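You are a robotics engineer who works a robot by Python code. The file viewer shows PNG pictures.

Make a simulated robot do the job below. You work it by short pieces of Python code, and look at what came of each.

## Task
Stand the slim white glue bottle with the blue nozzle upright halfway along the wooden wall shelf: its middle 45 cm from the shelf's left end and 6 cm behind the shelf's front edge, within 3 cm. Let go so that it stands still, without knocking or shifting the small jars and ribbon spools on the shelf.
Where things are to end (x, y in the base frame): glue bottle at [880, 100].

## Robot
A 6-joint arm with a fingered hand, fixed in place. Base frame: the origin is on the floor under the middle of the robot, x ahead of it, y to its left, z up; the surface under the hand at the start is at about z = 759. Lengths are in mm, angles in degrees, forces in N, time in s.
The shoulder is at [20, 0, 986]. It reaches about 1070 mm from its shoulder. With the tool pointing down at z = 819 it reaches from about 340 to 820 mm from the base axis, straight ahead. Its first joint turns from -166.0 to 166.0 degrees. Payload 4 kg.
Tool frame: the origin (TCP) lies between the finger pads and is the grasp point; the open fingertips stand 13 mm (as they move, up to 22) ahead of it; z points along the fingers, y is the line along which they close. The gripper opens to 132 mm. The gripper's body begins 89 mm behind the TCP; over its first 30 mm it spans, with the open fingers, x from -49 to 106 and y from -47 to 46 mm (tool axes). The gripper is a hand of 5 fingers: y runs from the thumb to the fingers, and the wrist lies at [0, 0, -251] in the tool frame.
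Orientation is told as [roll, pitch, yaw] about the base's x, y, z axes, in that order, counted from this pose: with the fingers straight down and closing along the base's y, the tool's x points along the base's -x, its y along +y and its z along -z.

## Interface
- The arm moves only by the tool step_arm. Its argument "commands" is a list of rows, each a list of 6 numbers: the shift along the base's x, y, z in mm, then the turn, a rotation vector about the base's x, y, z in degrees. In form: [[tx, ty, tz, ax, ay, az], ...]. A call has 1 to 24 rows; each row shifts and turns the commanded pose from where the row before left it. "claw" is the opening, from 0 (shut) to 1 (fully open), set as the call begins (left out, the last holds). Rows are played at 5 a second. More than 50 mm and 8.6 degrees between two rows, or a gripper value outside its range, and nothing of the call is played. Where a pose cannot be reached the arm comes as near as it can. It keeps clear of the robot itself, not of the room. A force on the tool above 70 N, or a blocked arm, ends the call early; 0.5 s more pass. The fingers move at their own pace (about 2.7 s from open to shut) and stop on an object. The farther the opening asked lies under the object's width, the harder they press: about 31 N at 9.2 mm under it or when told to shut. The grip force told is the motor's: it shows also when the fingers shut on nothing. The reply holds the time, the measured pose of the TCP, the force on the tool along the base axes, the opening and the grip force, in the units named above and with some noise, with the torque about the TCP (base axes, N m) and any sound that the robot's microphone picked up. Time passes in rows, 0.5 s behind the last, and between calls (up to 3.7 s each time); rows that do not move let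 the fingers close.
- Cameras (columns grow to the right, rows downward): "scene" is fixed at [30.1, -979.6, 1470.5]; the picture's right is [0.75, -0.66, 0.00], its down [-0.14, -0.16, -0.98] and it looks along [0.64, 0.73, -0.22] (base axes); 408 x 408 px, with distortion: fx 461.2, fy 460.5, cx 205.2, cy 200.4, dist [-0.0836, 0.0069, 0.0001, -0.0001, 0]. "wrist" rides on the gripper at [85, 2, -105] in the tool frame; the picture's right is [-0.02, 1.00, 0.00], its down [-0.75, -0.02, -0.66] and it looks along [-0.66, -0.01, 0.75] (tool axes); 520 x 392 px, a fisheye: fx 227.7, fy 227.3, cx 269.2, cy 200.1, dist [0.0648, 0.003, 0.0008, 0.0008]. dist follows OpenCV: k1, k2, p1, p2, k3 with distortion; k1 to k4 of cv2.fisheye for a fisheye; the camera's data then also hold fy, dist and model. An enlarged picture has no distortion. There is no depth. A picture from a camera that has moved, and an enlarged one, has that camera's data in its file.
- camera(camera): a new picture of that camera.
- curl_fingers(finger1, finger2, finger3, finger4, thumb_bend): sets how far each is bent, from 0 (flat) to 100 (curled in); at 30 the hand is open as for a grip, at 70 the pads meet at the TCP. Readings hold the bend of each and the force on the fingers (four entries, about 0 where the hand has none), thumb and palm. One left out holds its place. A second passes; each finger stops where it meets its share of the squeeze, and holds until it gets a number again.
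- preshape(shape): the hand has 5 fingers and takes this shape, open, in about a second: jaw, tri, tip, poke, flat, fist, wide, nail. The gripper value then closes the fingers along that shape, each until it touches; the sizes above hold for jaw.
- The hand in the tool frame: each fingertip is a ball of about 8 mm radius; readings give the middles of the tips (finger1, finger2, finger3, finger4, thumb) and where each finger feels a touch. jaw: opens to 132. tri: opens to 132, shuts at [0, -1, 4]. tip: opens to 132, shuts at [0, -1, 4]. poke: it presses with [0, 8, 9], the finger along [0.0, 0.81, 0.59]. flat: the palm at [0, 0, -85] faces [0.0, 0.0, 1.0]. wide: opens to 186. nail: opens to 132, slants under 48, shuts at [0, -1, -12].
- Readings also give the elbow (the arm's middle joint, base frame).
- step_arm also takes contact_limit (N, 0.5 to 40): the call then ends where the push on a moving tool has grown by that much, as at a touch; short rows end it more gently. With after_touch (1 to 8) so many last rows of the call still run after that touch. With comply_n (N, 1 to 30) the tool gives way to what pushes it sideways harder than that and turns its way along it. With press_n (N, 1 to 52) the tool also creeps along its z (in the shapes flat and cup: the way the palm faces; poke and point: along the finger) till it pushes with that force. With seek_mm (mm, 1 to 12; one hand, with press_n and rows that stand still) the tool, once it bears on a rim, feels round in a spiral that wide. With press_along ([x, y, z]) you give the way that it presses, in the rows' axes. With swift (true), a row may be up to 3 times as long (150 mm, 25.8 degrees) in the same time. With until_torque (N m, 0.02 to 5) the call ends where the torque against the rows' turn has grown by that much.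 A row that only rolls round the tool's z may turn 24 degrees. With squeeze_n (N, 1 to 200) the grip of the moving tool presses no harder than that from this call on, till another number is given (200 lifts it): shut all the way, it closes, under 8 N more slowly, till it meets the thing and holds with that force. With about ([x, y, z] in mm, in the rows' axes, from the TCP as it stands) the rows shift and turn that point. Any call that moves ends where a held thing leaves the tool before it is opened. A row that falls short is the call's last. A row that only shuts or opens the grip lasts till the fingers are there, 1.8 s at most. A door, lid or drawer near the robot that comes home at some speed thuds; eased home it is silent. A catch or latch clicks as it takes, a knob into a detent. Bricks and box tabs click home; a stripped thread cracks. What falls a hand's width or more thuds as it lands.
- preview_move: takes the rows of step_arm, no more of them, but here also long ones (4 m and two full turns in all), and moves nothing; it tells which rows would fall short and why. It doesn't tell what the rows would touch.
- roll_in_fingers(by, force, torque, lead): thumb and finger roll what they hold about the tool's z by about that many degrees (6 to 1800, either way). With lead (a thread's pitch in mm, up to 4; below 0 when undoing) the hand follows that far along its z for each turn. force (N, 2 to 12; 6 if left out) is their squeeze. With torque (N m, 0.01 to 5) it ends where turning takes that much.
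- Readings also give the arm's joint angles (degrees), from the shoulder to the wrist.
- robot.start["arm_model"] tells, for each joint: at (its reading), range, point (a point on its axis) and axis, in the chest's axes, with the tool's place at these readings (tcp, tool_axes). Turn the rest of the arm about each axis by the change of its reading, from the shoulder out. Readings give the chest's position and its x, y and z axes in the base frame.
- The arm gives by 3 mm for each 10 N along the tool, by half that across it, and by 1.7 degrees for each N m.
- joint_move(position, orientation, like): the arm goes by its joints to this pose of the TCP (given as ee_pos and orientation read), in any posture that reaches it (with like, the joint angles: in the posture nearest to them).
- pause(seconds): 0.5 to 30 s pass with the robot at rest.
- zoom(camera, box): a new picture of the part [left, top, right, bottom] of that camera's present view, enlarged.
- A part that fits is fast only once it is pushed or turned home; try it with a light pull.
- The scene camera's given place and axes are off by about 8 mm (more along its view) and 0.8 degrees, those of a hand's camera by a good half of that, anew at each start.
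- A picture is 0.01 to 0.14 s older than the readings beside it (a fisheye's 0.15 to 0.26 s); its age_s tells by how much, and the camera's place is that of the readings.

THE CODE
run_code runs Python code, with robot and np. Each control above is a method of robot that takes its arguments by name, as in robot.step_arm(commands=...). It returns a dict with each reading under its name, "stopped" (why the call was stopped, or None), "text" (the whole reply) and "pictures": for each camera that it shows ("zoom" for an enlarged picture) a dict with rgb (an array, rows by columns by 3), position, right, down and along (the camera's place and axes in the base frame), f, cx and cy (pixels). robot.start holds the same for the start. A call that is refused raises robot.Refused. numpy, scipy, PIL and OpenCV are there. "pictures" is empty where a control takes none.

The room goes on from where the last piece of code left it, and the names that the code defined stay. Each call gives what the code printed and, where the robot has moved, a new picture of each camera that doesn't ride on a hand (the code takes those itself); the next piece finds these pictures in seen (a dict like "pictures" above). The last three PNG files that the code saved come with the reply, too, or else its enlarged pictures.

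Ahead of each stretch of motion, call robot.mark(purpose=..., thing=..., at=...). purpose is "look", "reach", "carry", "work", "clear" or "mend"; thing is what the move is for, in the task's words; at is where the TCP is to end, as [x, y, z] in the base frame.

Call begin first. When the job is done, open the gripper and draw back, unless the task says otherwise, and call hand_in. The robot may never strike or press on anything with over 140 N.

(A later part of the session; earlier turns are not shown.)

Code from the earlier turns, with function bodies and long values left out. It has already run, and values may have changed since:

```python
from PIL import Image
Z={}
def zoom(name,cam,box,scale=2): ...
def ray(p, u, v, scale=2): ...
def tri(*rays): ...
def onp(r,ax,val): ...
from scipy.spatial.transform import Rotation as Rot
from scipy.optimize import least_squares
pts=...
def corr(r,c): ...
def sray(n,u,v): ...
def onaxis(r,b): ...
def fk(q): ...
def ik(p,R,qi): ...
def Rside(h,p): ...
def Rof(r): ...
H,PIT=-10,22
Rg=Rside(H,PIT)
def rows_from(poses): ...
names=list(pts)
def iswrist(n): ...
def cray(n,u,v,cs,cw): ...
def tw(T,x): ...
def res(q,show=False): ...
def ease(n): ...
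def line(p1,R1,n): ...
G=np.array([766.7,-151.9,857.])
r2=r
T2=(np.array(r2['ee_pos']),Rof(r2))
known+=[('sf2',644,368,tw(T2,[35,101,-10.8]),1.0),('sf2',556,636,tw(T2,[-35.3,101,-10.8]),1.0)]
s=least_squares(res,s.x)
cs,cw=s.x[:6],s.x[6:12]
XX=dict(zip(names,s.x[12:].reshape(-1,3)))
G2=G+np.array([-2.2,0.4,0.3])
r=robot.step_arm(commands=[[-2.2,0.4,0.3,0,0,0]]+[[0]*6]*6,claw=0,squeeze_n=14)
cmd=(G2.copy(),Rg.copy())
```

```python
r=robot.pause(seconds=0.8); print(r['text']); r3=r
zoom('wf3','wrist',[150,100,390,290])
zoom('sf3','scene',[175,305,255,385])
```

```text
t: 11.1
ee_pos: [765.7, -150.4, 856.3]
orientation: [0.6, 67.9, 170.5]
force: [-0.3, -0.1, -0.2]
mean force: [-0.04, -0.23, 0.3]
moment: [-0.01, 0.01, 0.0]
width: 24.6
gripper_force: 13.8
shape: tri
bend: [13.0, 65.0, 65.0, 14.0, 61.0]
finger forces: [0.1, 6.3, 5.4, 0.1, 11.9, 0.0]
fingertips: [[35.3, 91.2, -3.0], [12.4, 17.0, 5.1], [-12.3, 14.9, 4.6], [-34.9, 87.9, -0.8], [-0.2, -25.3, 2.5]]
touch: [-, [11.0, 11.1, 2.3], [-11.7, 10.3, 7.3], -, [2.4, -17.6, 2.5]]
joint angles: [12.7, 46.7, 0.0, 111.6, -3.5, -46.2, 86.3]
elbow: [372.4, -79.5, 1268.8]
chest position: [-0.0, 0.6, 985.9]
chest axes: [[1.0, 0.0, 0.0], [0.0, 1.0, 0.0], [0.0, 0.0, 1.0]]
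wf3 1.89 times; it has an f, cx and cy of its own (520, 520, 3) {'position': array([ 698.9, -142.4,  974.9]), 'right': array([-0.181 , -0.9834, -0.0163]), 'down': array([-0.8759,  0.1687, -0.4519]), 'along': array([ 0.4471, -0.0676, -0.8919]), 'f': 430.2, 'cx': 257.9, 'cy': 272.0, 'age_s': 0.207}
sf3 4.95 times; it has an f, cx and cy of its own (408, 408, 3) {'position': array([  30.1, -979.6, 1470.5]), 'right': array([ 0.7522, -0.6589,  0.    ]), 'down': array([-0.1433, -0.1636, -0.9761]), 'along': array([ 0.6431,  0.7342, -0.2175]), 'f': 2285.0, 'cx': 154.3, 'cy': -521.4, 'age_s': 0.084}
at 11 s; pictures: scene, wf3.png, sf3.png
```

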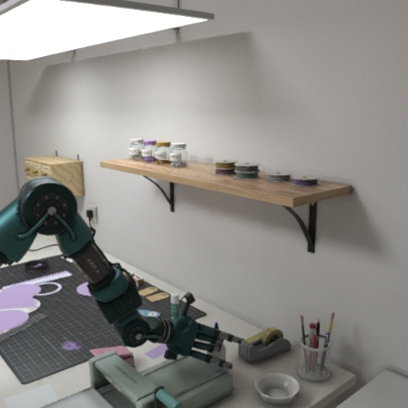

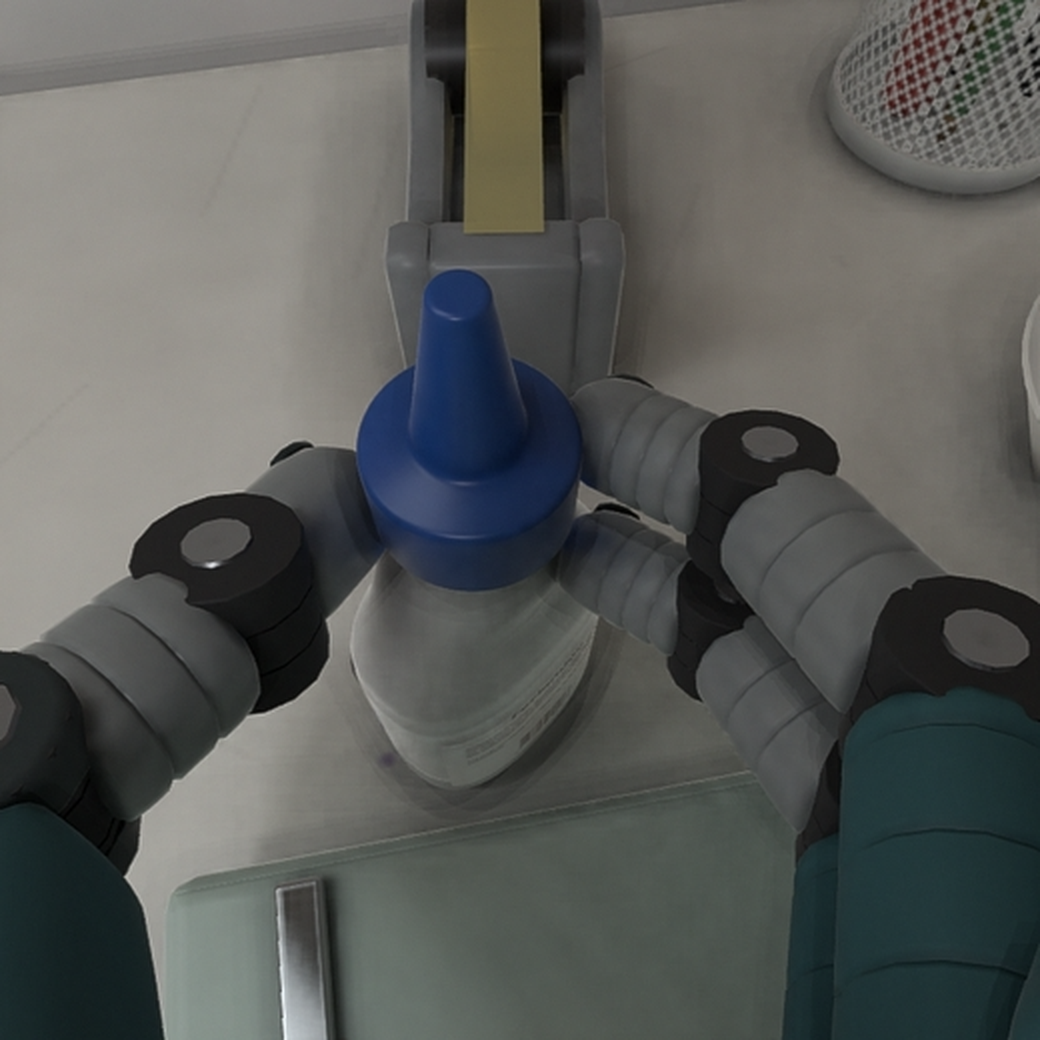

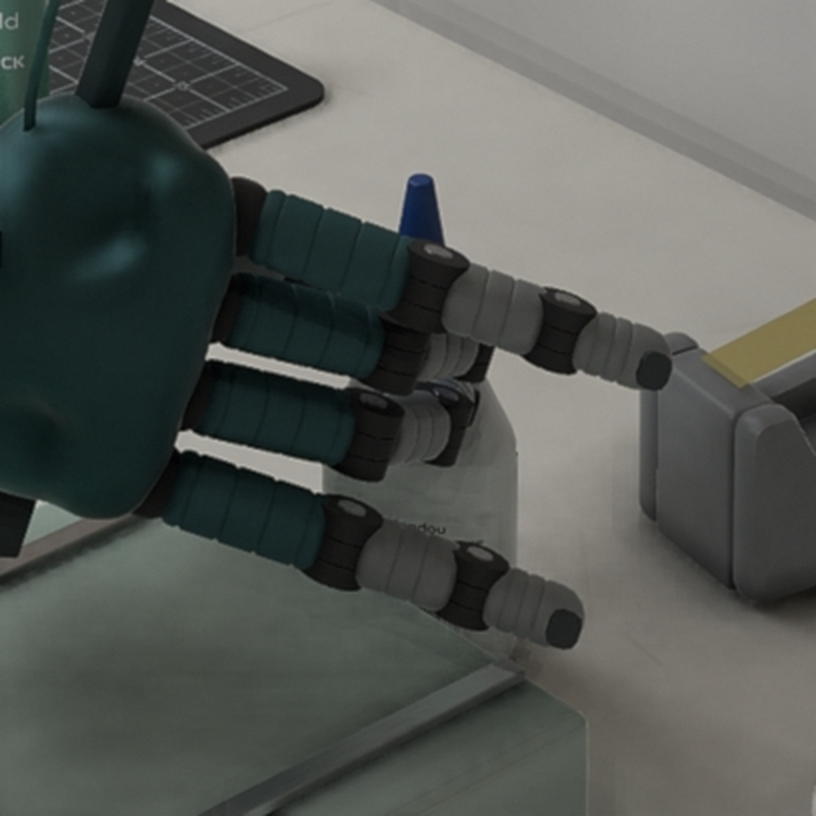

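```python
from scipy.interpolate import CubicSpline
from scipy.special import comb
def bez(C,n):
    C=np.array(C,float); m=len(C)-1; t=np.linspace(0,1,400)
    P=sum(comb(m,i)*((1-t)**(m-i)*t**i)[:,None]*C[i] for i in range(m+1))
    L=np.r_[0,np.cumsum(np.linalg.norm(np.diff(P,axis=0),axis=1))]; s_=ease(n)
    return np.c_[[np.interp(s_*L[-1],L,P[:,k]) for k in range(3)]].T,s_
HP=6.6; Rp=Rside(HP,PIT)
W=np.array([775,88,1388.])
P,s_=bez([G2,G2+[0,0,220],[735,-60,1150],[715,70,1385],W],24)
poses=[(p_,Rside(H+(HP-H)*np.clip((a-0.1)/0.9,0,1),PIT)) for p_,a in zip(P,s_)]
rows=rows_from(poses); print(P.round(0).tolist()); print(np.linalg.norm(np.array(rows)[:,:3],axis=1).max())
pv=robot.preview_move(commands=rows); print(pv['text'])
assert 'every row is in reach' in pv['text']
robot.mark(purpose='carry',thing='glue bottle',at=[877,100,1358])
r=robot.step_arm(commands=rows); print(r['text']); cmd=(W.copy(),Rp.copy()); r4=r
w4=robot.camera(camera='wrist'); Z['w4']=w4['pictures']['wrist']
Image.fromarray(Z['w4']['rgb']).resize((1040,784),Image.LANCZOS).save('w4.png')
zoom('wf4','wrist',[150,100,390,290])
zoom('sf4','scene',[120,105,200,185])
```

```text
[[764.0, -152.0, 857.0], [764.0, -151.0, 860.0], [764.0, -151.0, 869.0], [764.0, -151.0, 883.0], [764.0, -150.0, 902.0], [763.0, -148.0, 925.0], [762.0, -144.0, 951.0], [761.0, -138.0, 981.0], [758.0, -130.0, 1012.0], [755.0, -119.0, 1045.0], [752.0, -105.0, 1078.0], [749.0, -89.0, 1111.0], [745.0, -71.0, 1145.0], [743.0, -53.0, 1177.0], [740.0, -34.0, 1209.0], [739.0, -14.0, 1240.0], [738.0, 4.0, 1269.0], [739.0, 22.0, 1296.0], [741.0, 38.0, 1321.0], [744.0, 53.0, 1343.0], [750.0, 65.0, 1362.0], [757.0, 76.0, 1376.0], [765.0, 83.0, 1385.0], [772.0, 87.0, 1388.0], [775.0, 88.0, 1388.0]]
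37.76040182519248
every row is in reach
fingertips at the last pose, as now bent (base frame): [[797.0, -1.0, 1421.0], [787.0, 72.0, 1397.0], [778.0, 72.0, 1375.0], [773.0, -1.0, 1356.0], [776.0, 113.0, 1387.0]]
t: 16.4
ee_pos: [777.6, 88.2, 1388.0]
orientation: [0.2, 68.0, -173.6]
force: [-0.2, 0.1, -1.9]
moment: [0.02, 0.01, 0.03]
width: 24.0
gripper_force: 14.3
shape: tri
bend: [27.0, 65.0, 66.0, 15.0, 61.0]
finger forces: [0.1, 6.9, 4.9, 0.0, 11.7, 0.0]
fingertips: [[34.8, 77.2, 4.4], [12.4, 17.0, 5.1], [-12.3, 14.9, 4.6], [-34.9, 87.9, -0.8], [-0.2, -25.3, 2.5]]
touch: [-, [10.2, 11.7, 2.7], [-11.5, 9.6, 7.4], -, [2.2, -17.9, 2.4]]
joint angles: [-6.8, 17.9, 0.0, 66.4, 0.7, 27.7, 89.9]
elbow: [194.8, 20.0, 1405.1]
joints allow a turn about the tool's z of: [80.0, -260.0]
chest position: [-0.0, 0.6, 985.9]
chest axes: [[1.0, 0.0, 0.0], [0.0, 1.0, 0.0], [0.0, 0.0, 1.0]]
wf4 1.89 times; it has an f, cx and cy of its own (520, 520, 3) {'position': array([ 711. ,   77.4, 1505.4]), 'right': array([ 0.1024, -0.9946, -0.0177]), 'down': array([-0.8887, -0.0834, -0.4508]), 'along': array([ 0.4469,  0.0619, -0.8924]), 'f': 430.2, 'cx': 257.9, 'cy': 272.0, 'age_s': 0.225}
sf4 5.05 times; it has an f, cx and cy of its own (408, 408, 3) {'position': array([  30.1, -979.6, 1470.5]), 'right': array([ 0.7522, -0.6589,  0.    ]), 'down': array([-0.1433, -0.1636, -0.9761]), 'along': array([ 0.6431,  0.7342, -0.2175]), 'f': 2330.6, 'cx': 433.6, 'cy': 485.8, 'age_s': 0.069}
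at 16 s; pictures: scene, w4.png, wf4.png, sf4.png
```

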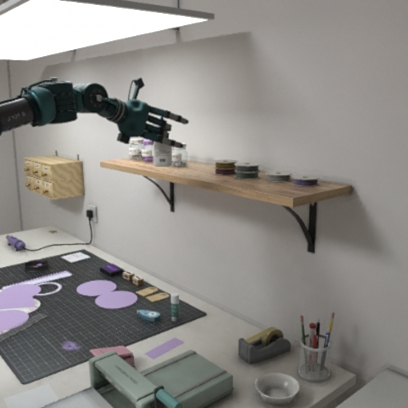

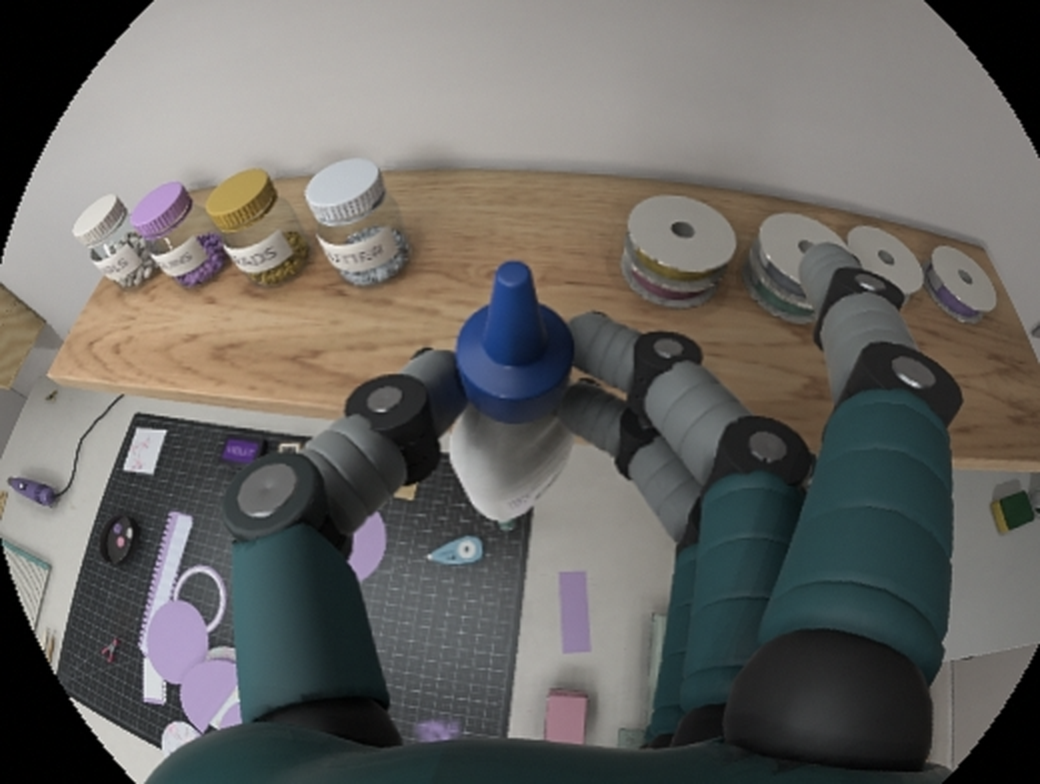

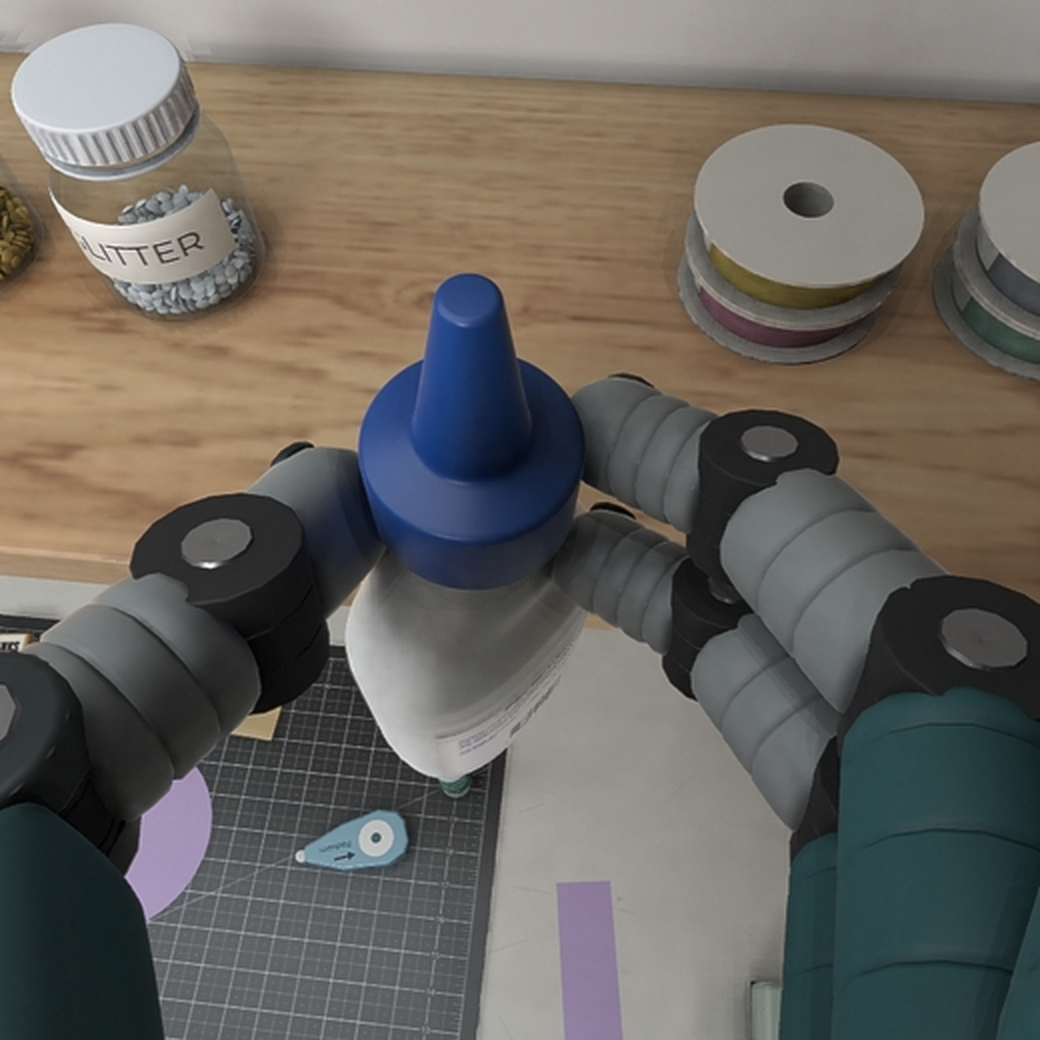

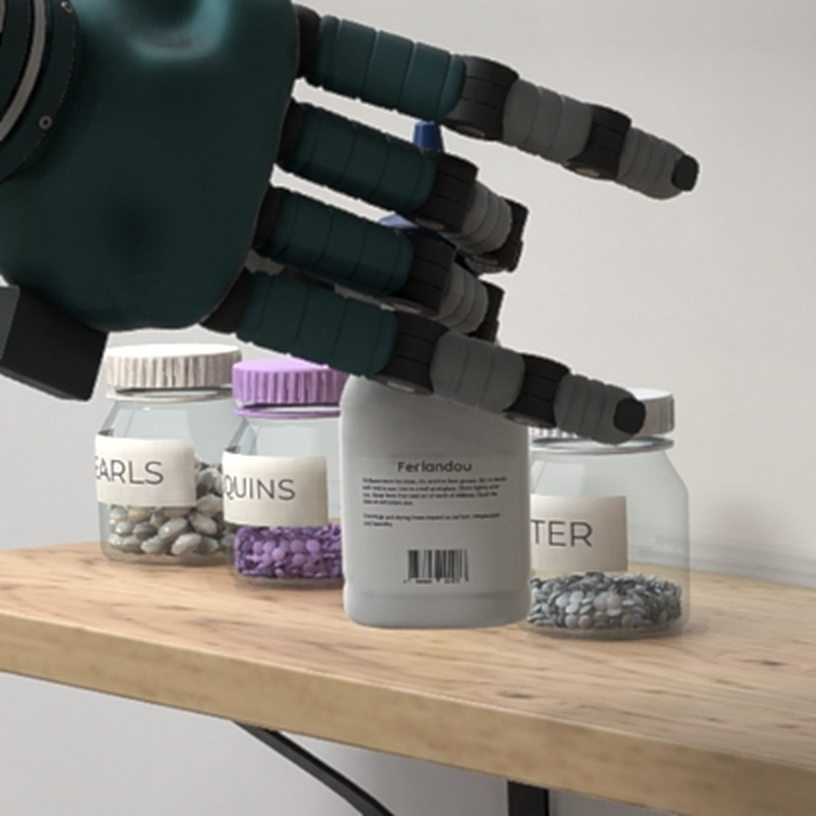

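```python
T4=(np.array(r4['ee_pos']),Rof(r4))
C=lambda n,u,v: cray(n,u,v,cs,cw)
tip,e=tri(C('sf4',427,123),C('wf4',468,301)); print('tip',tip,e)
cap,e=tri(C('sf4',429,222),C('wf4',472,451)); print('cap',cap,e)
# lean seen by scene camera
print('base on scene ray',onaxis(C('sf4',437,617),cap[:2]),'shoulder',onaxis(C('sf4',434,420),cap[:2]),'tip',onaxis(C('sf4',427,123),cap[:2]))
# lean seen by wrist camera: follow the base's nearest point, standing (wf2) against now (wf4)
zb=XX['p1'][2]
B2=onp(C('wf2',478,800),2,zb+3); print('rel standing',B2-XX['captop'], 'tip rel',XX['tip']-XX['captop'])
B4=onp(C('wf4',445,778),2,cap[2]-(XX['captop'][2]-zb-3)); rel=B4-cap
print('rel now (turned back)',Rot.from_euler('z',-(HP-H),degrees=True).apply(rel).round(1))
print('cap in tool',(T4[1].T@(cap-T4[0])).round(1))
print('shelf L corner',tri(C('sh',61,299),C('w4',48,375)), onp(C('w4',48,375),2,1262))
print('edge',[onp(C('wf4',u,v),2,1262).tolist() for u,v in [(5,553),(120,560)]])
print('spool',tri(C('sm',491,294),C('wf4',808,200)),'jar',tri(C('sm',110,152),C('wf4',100,78)))
```

```text
tip [ 776.5   87.8 1432.3] [0.5, 0.5]
cap [ 777.1   89.1 1405.3] [0.7, 0.7]
base on scene ray [ 777.6   88.7 1295.4] shoulder [ 777.8   88.6 1350.8] tip [ 777.6   88.7 1432.6]
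rel standing [ -21.98516086   11.84050123 -108.13895311] tip rel [-0.10226725 -0.09980376 27.38123346]
rel now (turned back) [ -16.    16.1 -108.1]
cap in tool [15.9 -0.9 -6.9]
shelf L corner (array([ 817.2,  536.1, 1263.5]), [1.6, 1.6]) [ 818.5  536.5 1262. ]
edge [[817.1, 247.0, 1262.0], [818.2, 211.1, 1262.0]]
spool (array([ 946.8,   10.3, 1300.4]), [2.0, 2.0]) jar (array([ 931.4,  217. , 1340.5]), [1.8, 1.8])
at 16 s; pictures: none, as the robot has not moved
```

```python
capT=T4[1].T@(cap-T4[0])
Rq=Rot.from_rotvec(np.radians([-2.7,2.1,0])).as_matrix()@Rp
Q=np.array([880,100,1262+111.5+10])-Rq@capT-np.array([2,0,0]); print(Q)
P,s_=bez([W,W+[50,6,0],[Q[0],Q[1],1388],Q],9)
rv=Rot.from_matrix(Rq@Rp.T).as_rotvec()
poses=[(p_,Rot.from_rotvec(rv*a).as_matrix()@Rp) for p_,a in zip(P,s_)]
rows=rows_from(poses); print(P.round(0).tolist())
pv=robot.preview_move(commands=rows+[[0,0,-15,0,0,0]]); print(pv['text'])
assert 'every row is in reach' in pv['text']
robot.mark(purpose='carry',thing='glue bottle',at=(Q-[0,0,10]).round(0).tolist())
r=robot.step_arm(commands=rows); print(r['text']); cmd=(Q.copy(),Rq.copy()); r5=r
zoom('wf5','wrist',[150,100,390,290])
zoom('sf5','scene',[140,110,220,190])
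```

```text
[ 877.87007669   98.31157123 1366.25232398]
[[775.0, 88.0, 1388.0], [779.0, 88.0, 1388.0], [789.0, 90.0, 1388.0], [804.0, 91.0, 1388.0], [821.0, 93.0, 1387.0], [840.0, 95.0, 1386.0], [857.0, 96.0, 1383.0], [871.0, 98.0, 1378.0], [877.0, 98.0, 1370.0], [878.0, 98.0, 1366.0]]
every row is in reach
fingertips at the last pose, as now bent (base frame): [[906.0, 25.0, 1385.0], [891.0, 83.0, 1361.0], [881.0, 82.0, 1339.0], [874.0, 8.0, 1323.0], [879.0, 123.0, 1349.0]]
t: 18.7
ee_pos: [879.8, 97.4, 1366.8]
orientation: [5.4, 65.6, -168.3]
force: [-0.4, -0.8, -0.7]
moment: [0.02, 0.01, 0.03]
width: 23.4
gripper_force: 14.6
shape: tri
bend: [27.0, 65.0, 66.0, 15.0, 61.0]
finger forces: [0.0, 7.4, 3.8, 0.1, 11.2, 0.0]
fingertips: [[34.8, 77.2, 4.4], [12.4, 17.0, 5.1], [-11.6, 15.6, 4.4], [-34.9, 87.9, -0.8], [0.7, -24.2, 2.3]]
touch: [-, [11.0, 12.0, 3.3], [-10.7, 8.9, 6.4], -, [3.3, -18.1, 1.9]]
joint angles: [-6.9, 37.3, 0.0, 34.9, 1.4, 42.1, 87.1]
elbow: [325.7, 39.5, 1322.9]
joints allow a turn about the tool's z of: [80.0, -260.0]
chest position: [-0.0, 0.6, 985.9]
chest axes: [[1.0, 0.0, 0.0], [0.0, 1.0, 0.0], [0.0, 0.0, 1.0]]
wf5 1.89 times; it has an f, cx and cy of its own (520, 520, 3) {'position': array([ 817.8,   92.5, 1486.5]), 'right': array([ 0.1096, -0.9938,  0.0201]), 'down': array([-0.9039, -0.1081, -0.4138]), 'along': array([ 0.4134,  0.0271, -0.9101]), 'f': 430.2, 'cx': 257.9, 'cy': 272.0, 'age_s': 0.233}
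sf5 5.06 times; it has an f, cx and cy of its own (408, 408, 3) {'position': array([  30.1, -979.6, 1470.5]), 'right': array([ 0.7522, -0.6589,  0.    ]), 'down': array([-0.1433, -0.1636, -0.9761]), 'along': array([ 0.6431,  0.7342, -0.2175]), 'f': 2335.5, 'cx': 332.2, 'cy': 460.7, 'age_s': 0.044}
at 19 s; pictures: scene, wf5.png, sf5.png
```

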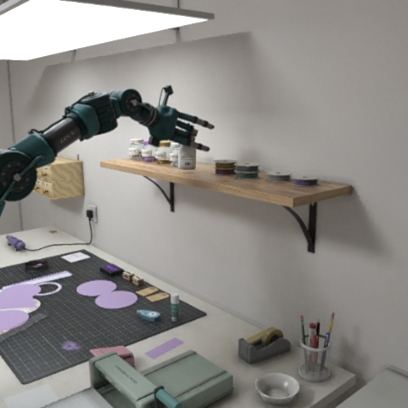

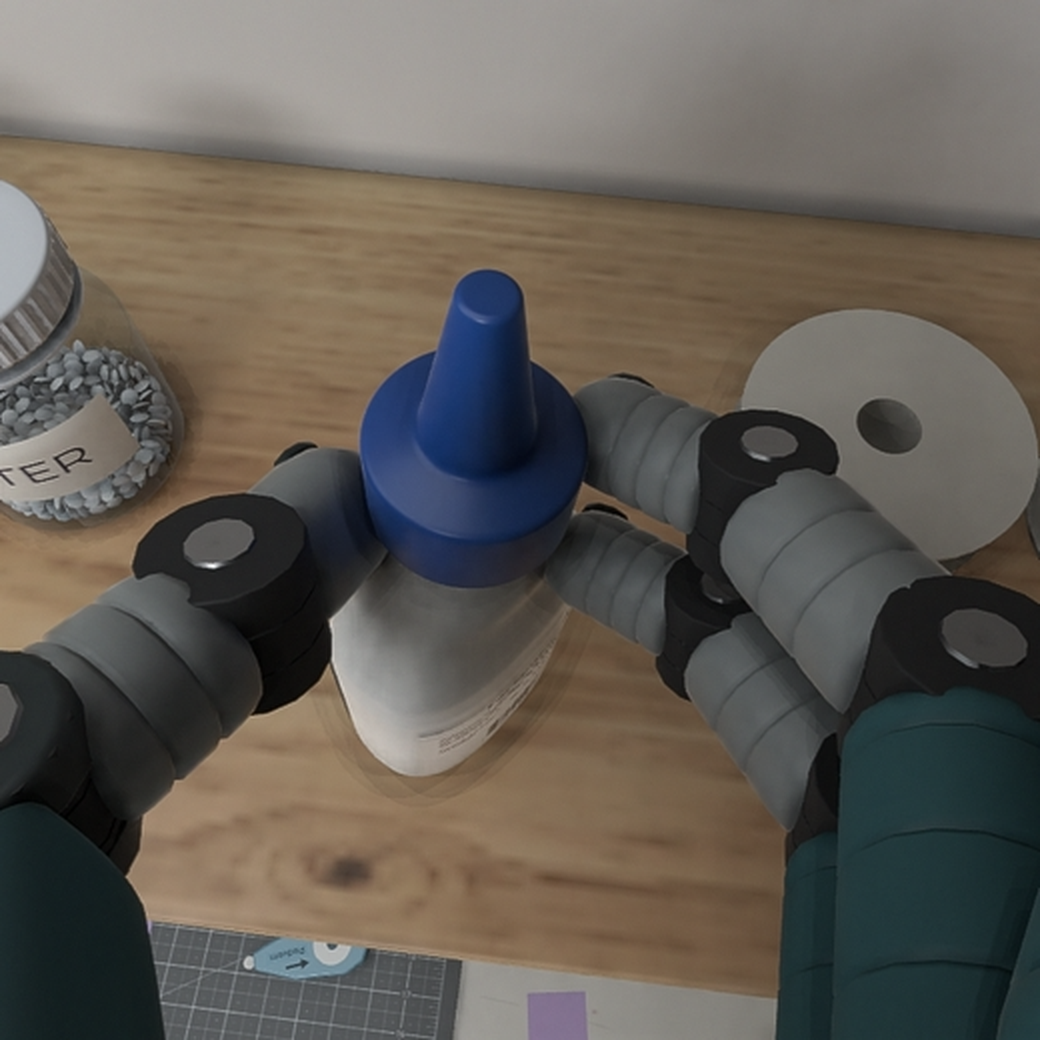

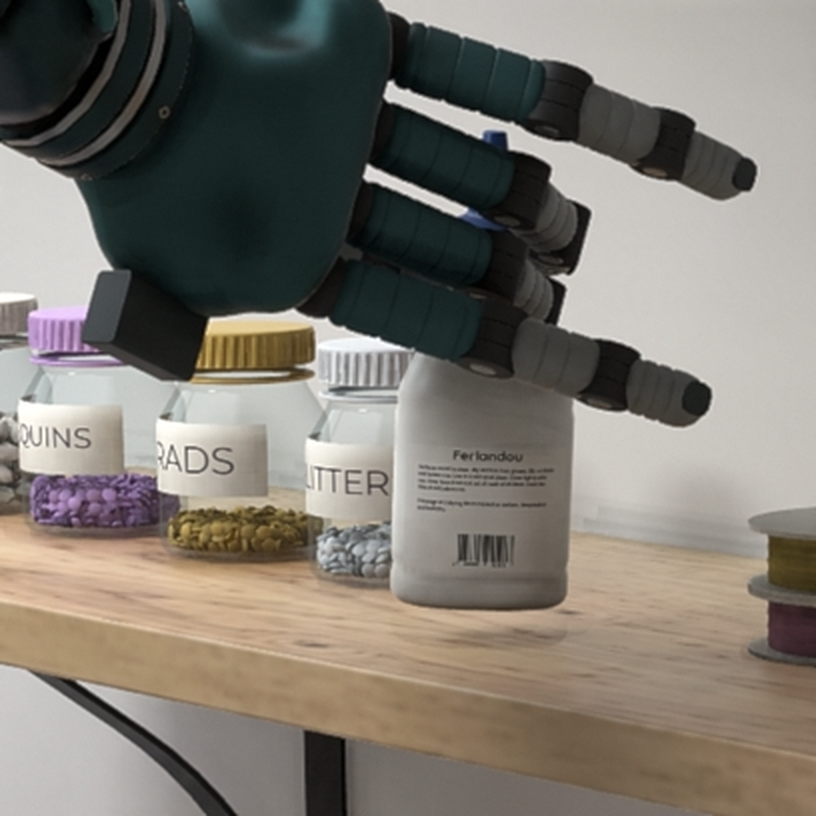

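```python
T5=(np.array(r5['ee_pos']),Rof(r5))
tip,e=tri(C('sf5',495,133),C('wf5',488,297)); print('tip',tip,e)
cap=onp(C('wf5',474,447),2,tip[2]-27.2); print('cap',cap)
print('scene: base',onaxis(C('sf5',478,594),cap[:2]),'shoulder',onaxis(C('sf5',484,410),cap[:2]),'tip',onaxis(C('sf5',495,133),cap[:2]))
B5=onp(C('wf5',415,775),2,cap[2]-108.1); rel=B5-cap
exp=Rot.from_euler('z',HP-H,degrees=True).apply(B2-XX['captop']); print('base point rel',rel,'upright would be',exp.round(1),'diff',(rel-exp).round(1))
print('tip lean deg',np.degrees((tip-cap)[:2]/27.2).round(1),'base lean deg',np.degrees(-(rel-exp)[:2]/108).round(1))
print('edge',[onp(C('wf5',u,v),2,1262).tolist() for u,v in [(160,922),(770,997)]])
```

```text
tip [ 880.    98.1 1412.4] [0.7, 0.7]
cap [ 879.1  100.4 1385.2]
scene: base [ 876.4  102.6 1277.2] shoulder [ 878.1  101.2 1331.9] tip [ 881.2   98.7 1412.7]
base point rel [ -23.2   13.  -108.1] upright would be [ -24.5    5.1 -108.1] diff [1.3 7.9 0. ]
tip lean deg [ 1.9 -4.8] base lean deg [-0.7 -4.2]
edge [[819.6, 166.9, 1262.0], [819.6, 29.5, 1262.0]]
at 19 s; pictures: none, as the robot has not moved
```

```python
robot.mark(purpose='carry',thing='glue bottle',at=[880,98,1355])
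rows=[[0,0.3,-2,-1.3,0,0],[0,0.3,-2.5,-1.5,0,0],[0,0.3,-2.5,-1.3,0,0]]+[[0,0,-1.5,0,0,0]]*8
r=robot.step_arm(commands=rows,contact_limit=2.5); print(r['text']); r6=r
zoom('wf6','wrist',[150,100,390,290])
zoom('sf6','scene',[140,110,220,190])
```

```text
t: 20.7
ee_pos: [878.6, 99.9, 1356.5]
orientation: [15.2, 64.4, -159.5]
force: [-0.6, 0.4, 0.6]
moment: [0.01, 0.02, -0.02]
width: 23.1
gripper_force: 13.9
shape: tri
bend: [27.0, 65.0, 66.0, 15.0, 61.0]
finger forces: [0.1, 7.6, 3.8, 0.0, 11.7, 0.0]
fingertips: [[34.8, 77.2, 4.4], [12.4, 17.0, 5.1], [-11.6, 15.6, 4.4], [-34.9, 87.9, -0.8], [0.7, -24.2, 2.3]]
touch: [-, [10.7, 12.4, 3.4], [-10.9, 9.4, 7.0], -, [2.4, -18.4, 1.7]]
joint angles: [-8.3, 36.5, 0.0, 37.9, 5.5, 40.2, 81.2]
elbow: [321.1, 44.0, 1326.9]
joints allow a turn about the tool's z of: [90.0, -250.0]
chest position: [-0.0, 0.6, 985.9]
chest axes: [[1.0, 0.0, 0.0], [0.0, 1.0, 0.0], [0.0, 0.0, 1.0]]
stopped in row 7: the force on the tool changed by as much as was asked; the commanded pose now lies on the row's line, as far along as the tool got
wf6 1.89 times; it has an f, cx and cy of its own (520, 520, 3) {'position': array([ 816.9,  103.7, 1478. ]), 'right': array([ 0.1088, -0.9896,  0.0944]), 'down': array([-0.9026, -0.1381, -0.4077]), 'along': array([ 0.4166, -0.0409, -0.9082]), 'f': 430.2, 'cx': 257.9, 'cy': 272.0, 'age_s': 0.214}
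sf6 5.06 times; it has an f, cx and cy of its own (408, 408, 3) {'position': array([  30.1, -979.6, 1470.5]), 'right': array([ 0.7522, -0.6589,  0.    ]), 'down': array([-0.1433, -0.1636, -0.9761]), 'along': array([ 0.6431,  0.7342, -0.2175]), 'f': 2335.5, 'cx': 332.2, 'cy': 460.7, 'age_s': 0.057}
at 21 s; pictures: scene, wf6.png, sf6.png
```

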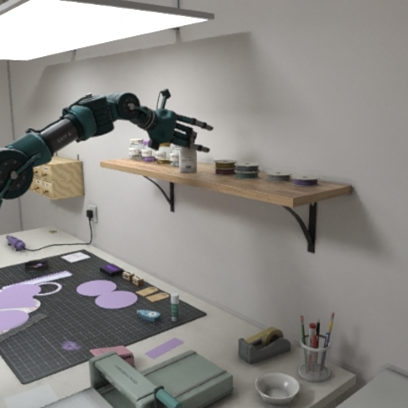

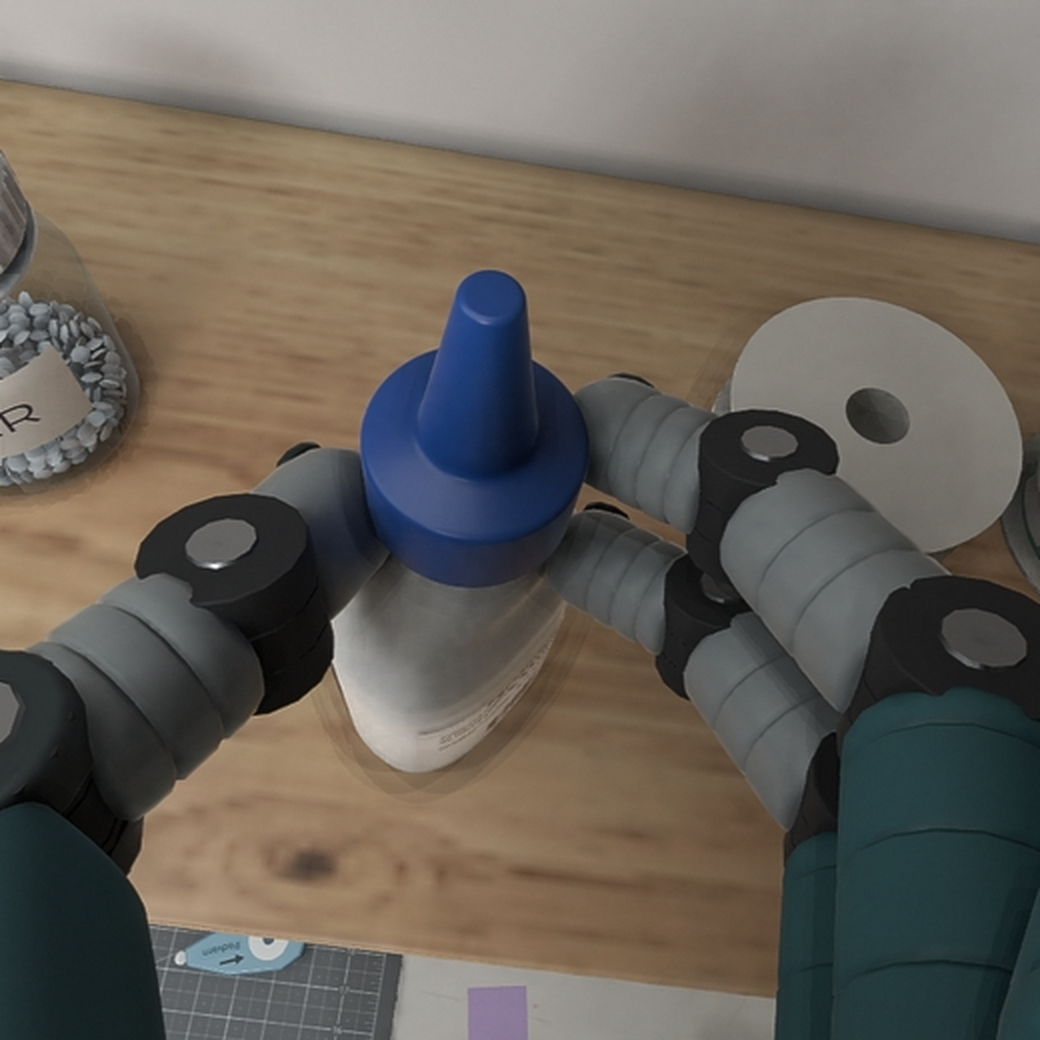

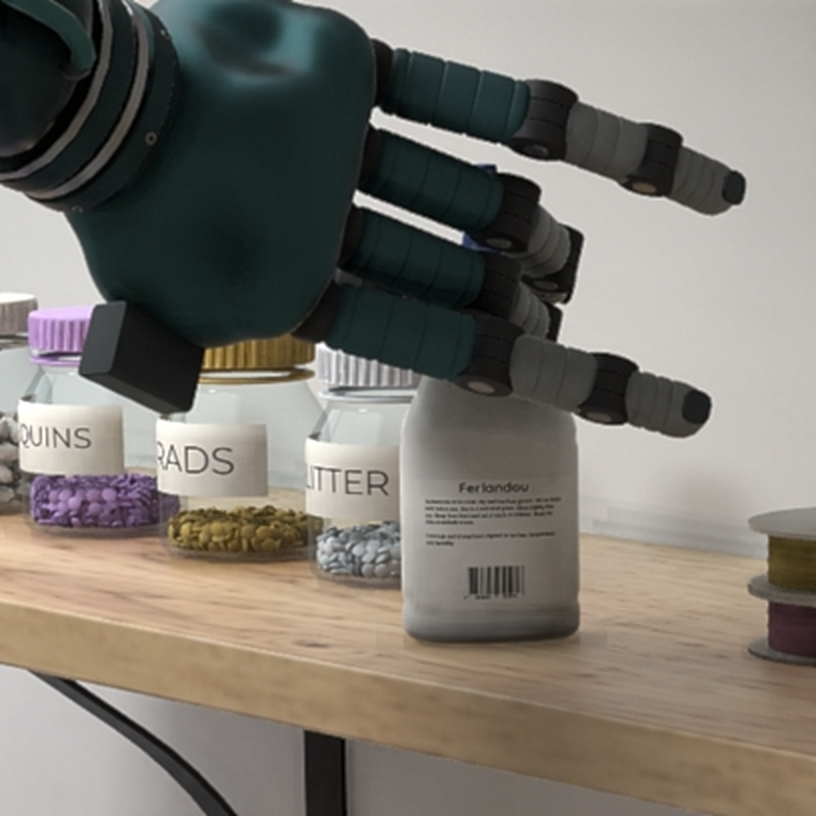

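```python
robot.mark(purpose='clear',thing='glue bottle',at=[720,82,1385])
r=robot.step_arm(commands=[[0]*6],claw=0.6); print(r['text']); r7=r
zoom('wf7','wrist',[150,100,390,290])
```

```text
t: 22.7
ee_pos: [878.6, 100.0, 1356.5]
orientation: [15.1, 64.4, -159.5]
force: [-1.3, 0.6, 0.2]
mean force: [0.14, 0.24, 0.19]
moment: [0.0, -0.01, 0.02]
width: 79.6
gripper_force: 0.1
shape: tri
bend: [6.0, 46.0, 46.0, 8.0, 46.0]
finger forces: [0.1, 0.0, 0.1, 0.1, 0.0, 0.1]
fingertips: [[35.2, 97.3, -7.7], [11.7, 46.6, 5.6], [-11.2, 47.0, 5.9], [-35.6, 95.5, -5.2], [0.3, -49.8, 2.8]]
joint angles: [-8.3, 36.5, 0.0, 37.9, 5.4, 40.1, 81.3]
elbow: [321.1, 44.0, 1326.9]
joints allow a turn about the tool's z of: [90.0, -250.0]
chest position: [-0.0, 0.6, 985.9]
chest axes: [[1.0, 0.0, 0.0], [0.0, 1.0, 0.0], [0.0, 0.0, 1.0]]
wf7 1.89 times; it has an f, cx and cy of its own (520, 520, 3) {'position': array([ 816.9,  103.7, 1478. ]), 'right': array([ 0.1089, -0.9896,  0.0938]), 'down': array([-0.9026, -0.1379, -0.4078]), 'along': array([ 0.4165, -0.0403, -0.9082]), 'f': 430.2, 'cx': 257.9, 'cy': 272.0, 'age_s': 0.237}
at 23 s; pictures: scene, wf7.png
```

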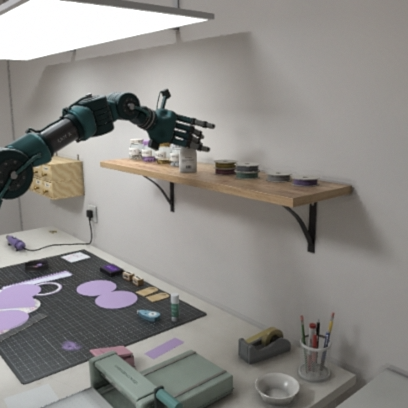

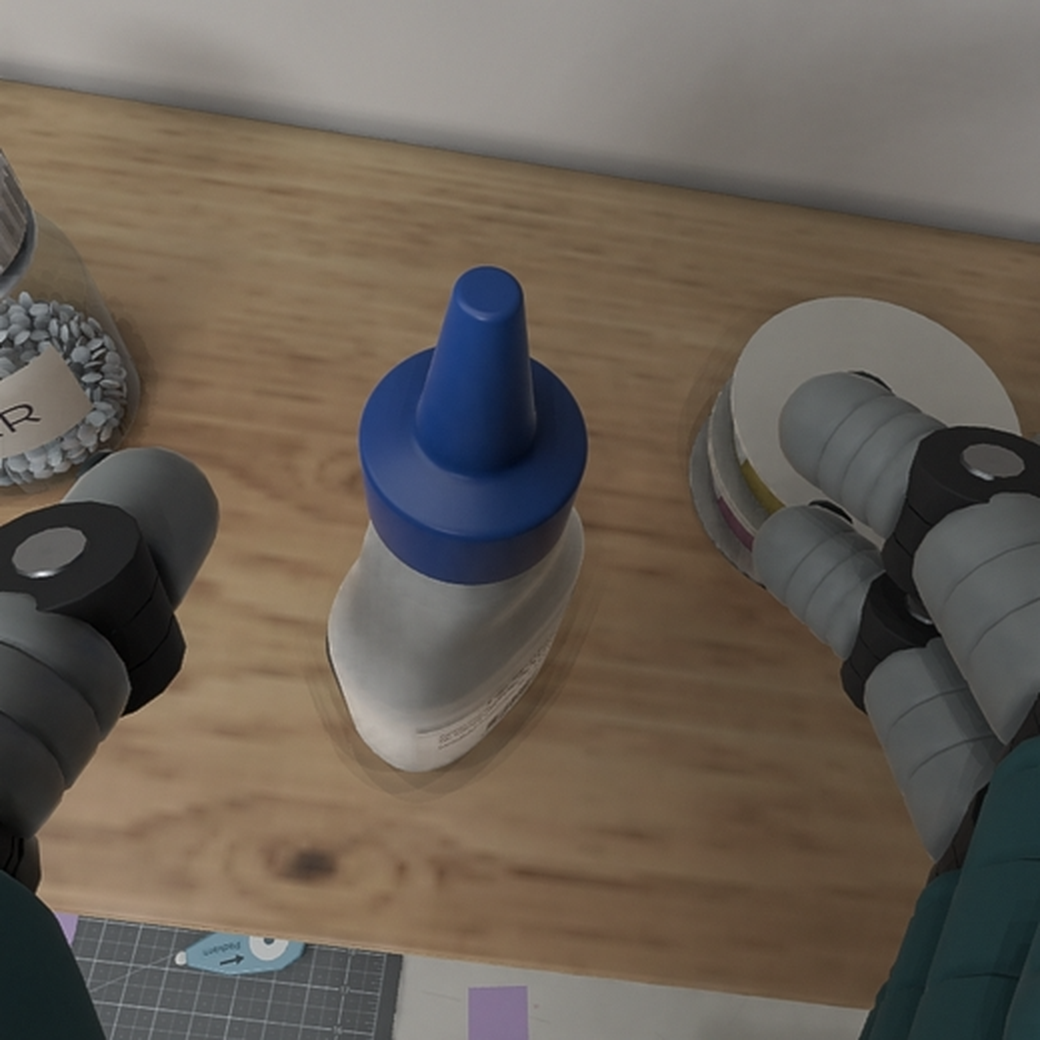

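```python
d=np.array([-170,-12,28.]); e_=ease(8)
rows=[np.r_[d*(b_-a_),0,0,0].round(2).tolist() for a_,b_ in zip(e_[:-1],e_[1:])]
robot.mark(purpose='clear',thing='glue bottle',at=(np.array(r7['ee_pos'])+d).round(0).tolist())
r=robot.step_arm(commands=rows,claw=1.0); print(r['text']); r8=r
zoom('sh_end','scene',[90,110,230,250])
zoom('sm_end','scene',[165,125,265,225])
w8=robot.camera(camera='wrist'); Z['w8']=w8['pictures']['wrist']
Image.fromarray(Z['w8']['rgb']).resize((1040,784),Image.LANCZOS).save('w8.png')
```

```text
t: 24.7
ee_pos: [709.3, 85.9, 1385.5]
orientation: [15.2, 64.5, -159.5]
force: [1.1, 0.6, -0.3]
moment: [-0.01, -0.02, 0.04]
width: 132.0
gripper_force: 0.0
shape: tri
bend: [7.0, 30.0, 30.0, 8.0, 30.0]
finger forces: [0.0, 0.0, 0.0, 0.0, 0.0, 0.0]
fingertips: [[34.2, 95.8, -5.6], [12.0, 73.9, 5.7], [-11.6, 74.5, 5.7], [-35.6, 95.5, -5.2], [-0.5, -76.4, 2.6]]
joint angles: [-10.0, 9.3, 0.0, 77.3, 6.5, 28.0, 82.5]
elbow: [131.7, 20.9, 1427.8]
joints allow a turn about the tool's z of: [90.0, -250.0]
chest position: [-0.0, 0.6, 985.9]
chest axes: [[1.0, 0.0, 0.0], [0.0, 1.0, 0.0], [0.0, 0.0, 1.0]]
sh_end 2.89 times; it has an f, cx and cy of its own (408, 408, 3) {'position': array([  30.1, -979.6, 1470.5]), 'right': array([ 0.7522, -0.6589,  0.    ]), 'down': array([-0.1433, -0.1636, -0.9761]), 'along': array([ 0.6431,  0.7342, -0.2175]), 'f': 1331.6, 'cx': 335.6, 'cy': 263.6, 'age_s': 0.045}
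sm_end 4.06 times; it has an f, cx and cy of its own (408, 408, 3) {'position': array([  30.1, -979.6, 1470.5]), 'right': array([ 0.7522, -0.6589,  0.    ]), 'down': array([-0.1433, -0.1636, -0.9761]), 'along': array([ 0.6431,  0.7342, -0.2175]), 'f': 1872.7, 'cx': 163.8, 'cy': 307.8, 'age_s': 0.045}
at 25 s; pictures: scene, sh_end.png, sm_end.png, w8.png
```

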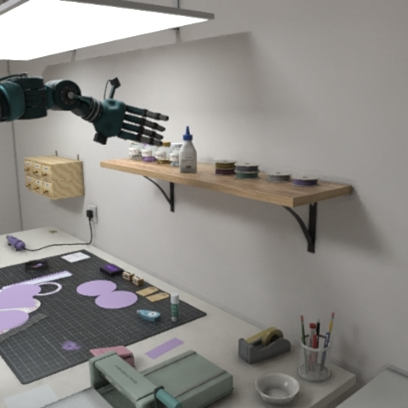

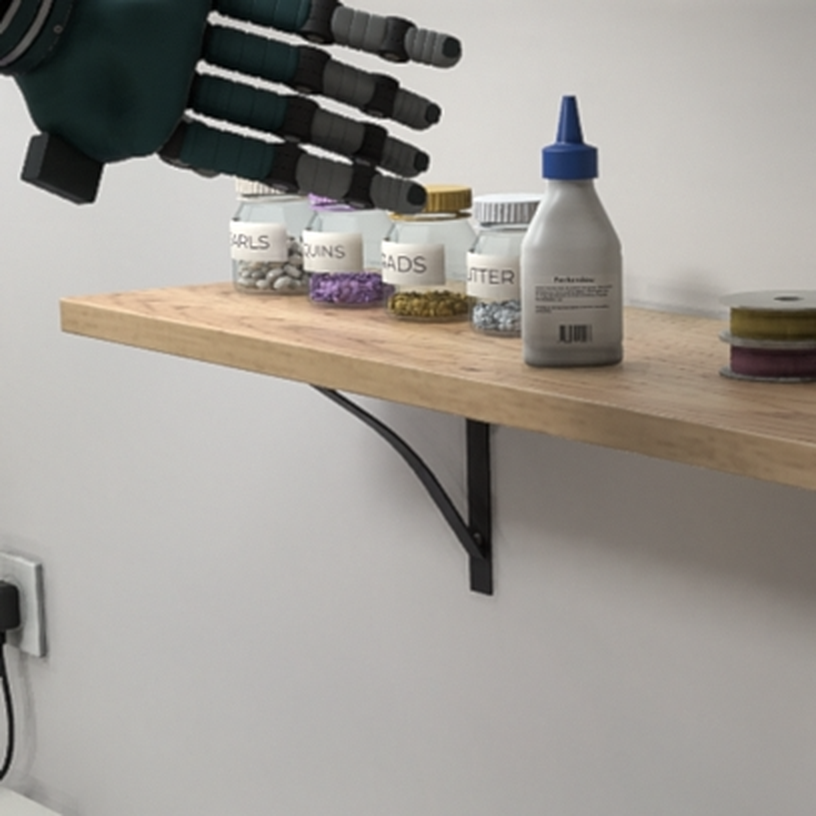

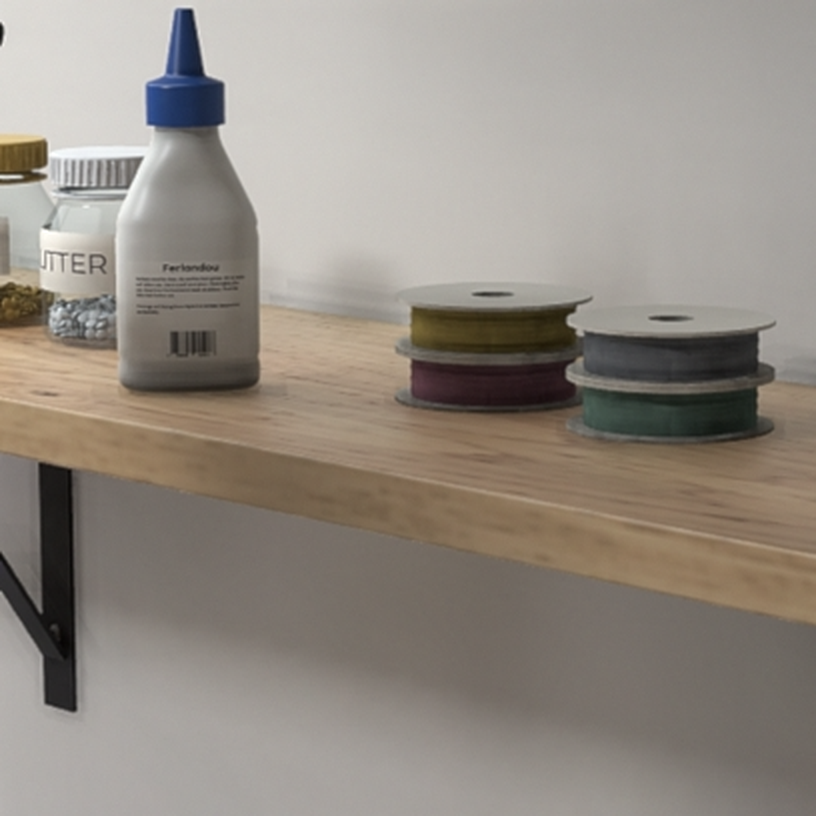

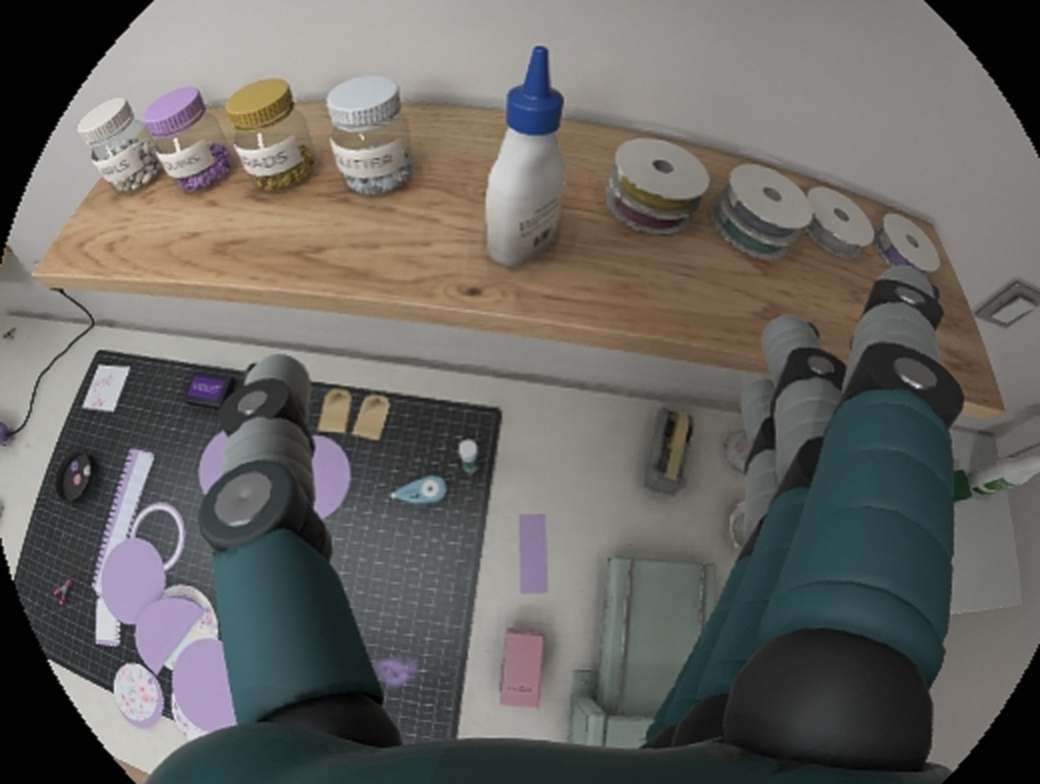

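```python
tip,e=tri(C('sm_end',184,10),C('w8',540,50),C('wf7',489,294)); print('tip',tip,e)
L=onp(C('w8',33,273),2,1262); Rr=onp(C('w8',1003,408),2,1262); print('corners',L,Rr)
print('from left end',L[1]-tip[1],' (fit:',XX['Ltop'][1]-tip[1],') behind edge',tip[0]-819.6)
```

```text
tip [ 880.8  104.3 1400.5] [2.6, 3.2, 0.7]
corners [ 817.1  539.8 1262. ] [ 817.7 -340.5 1262. ]
from left end 435.49999999999994  (fit: 446.4850457822766 ) behind edge 61.19999999999993
at 25 s; pictures: none, as the robot has not moved
```

Request:
hand_in()

```text
Handed in.
```

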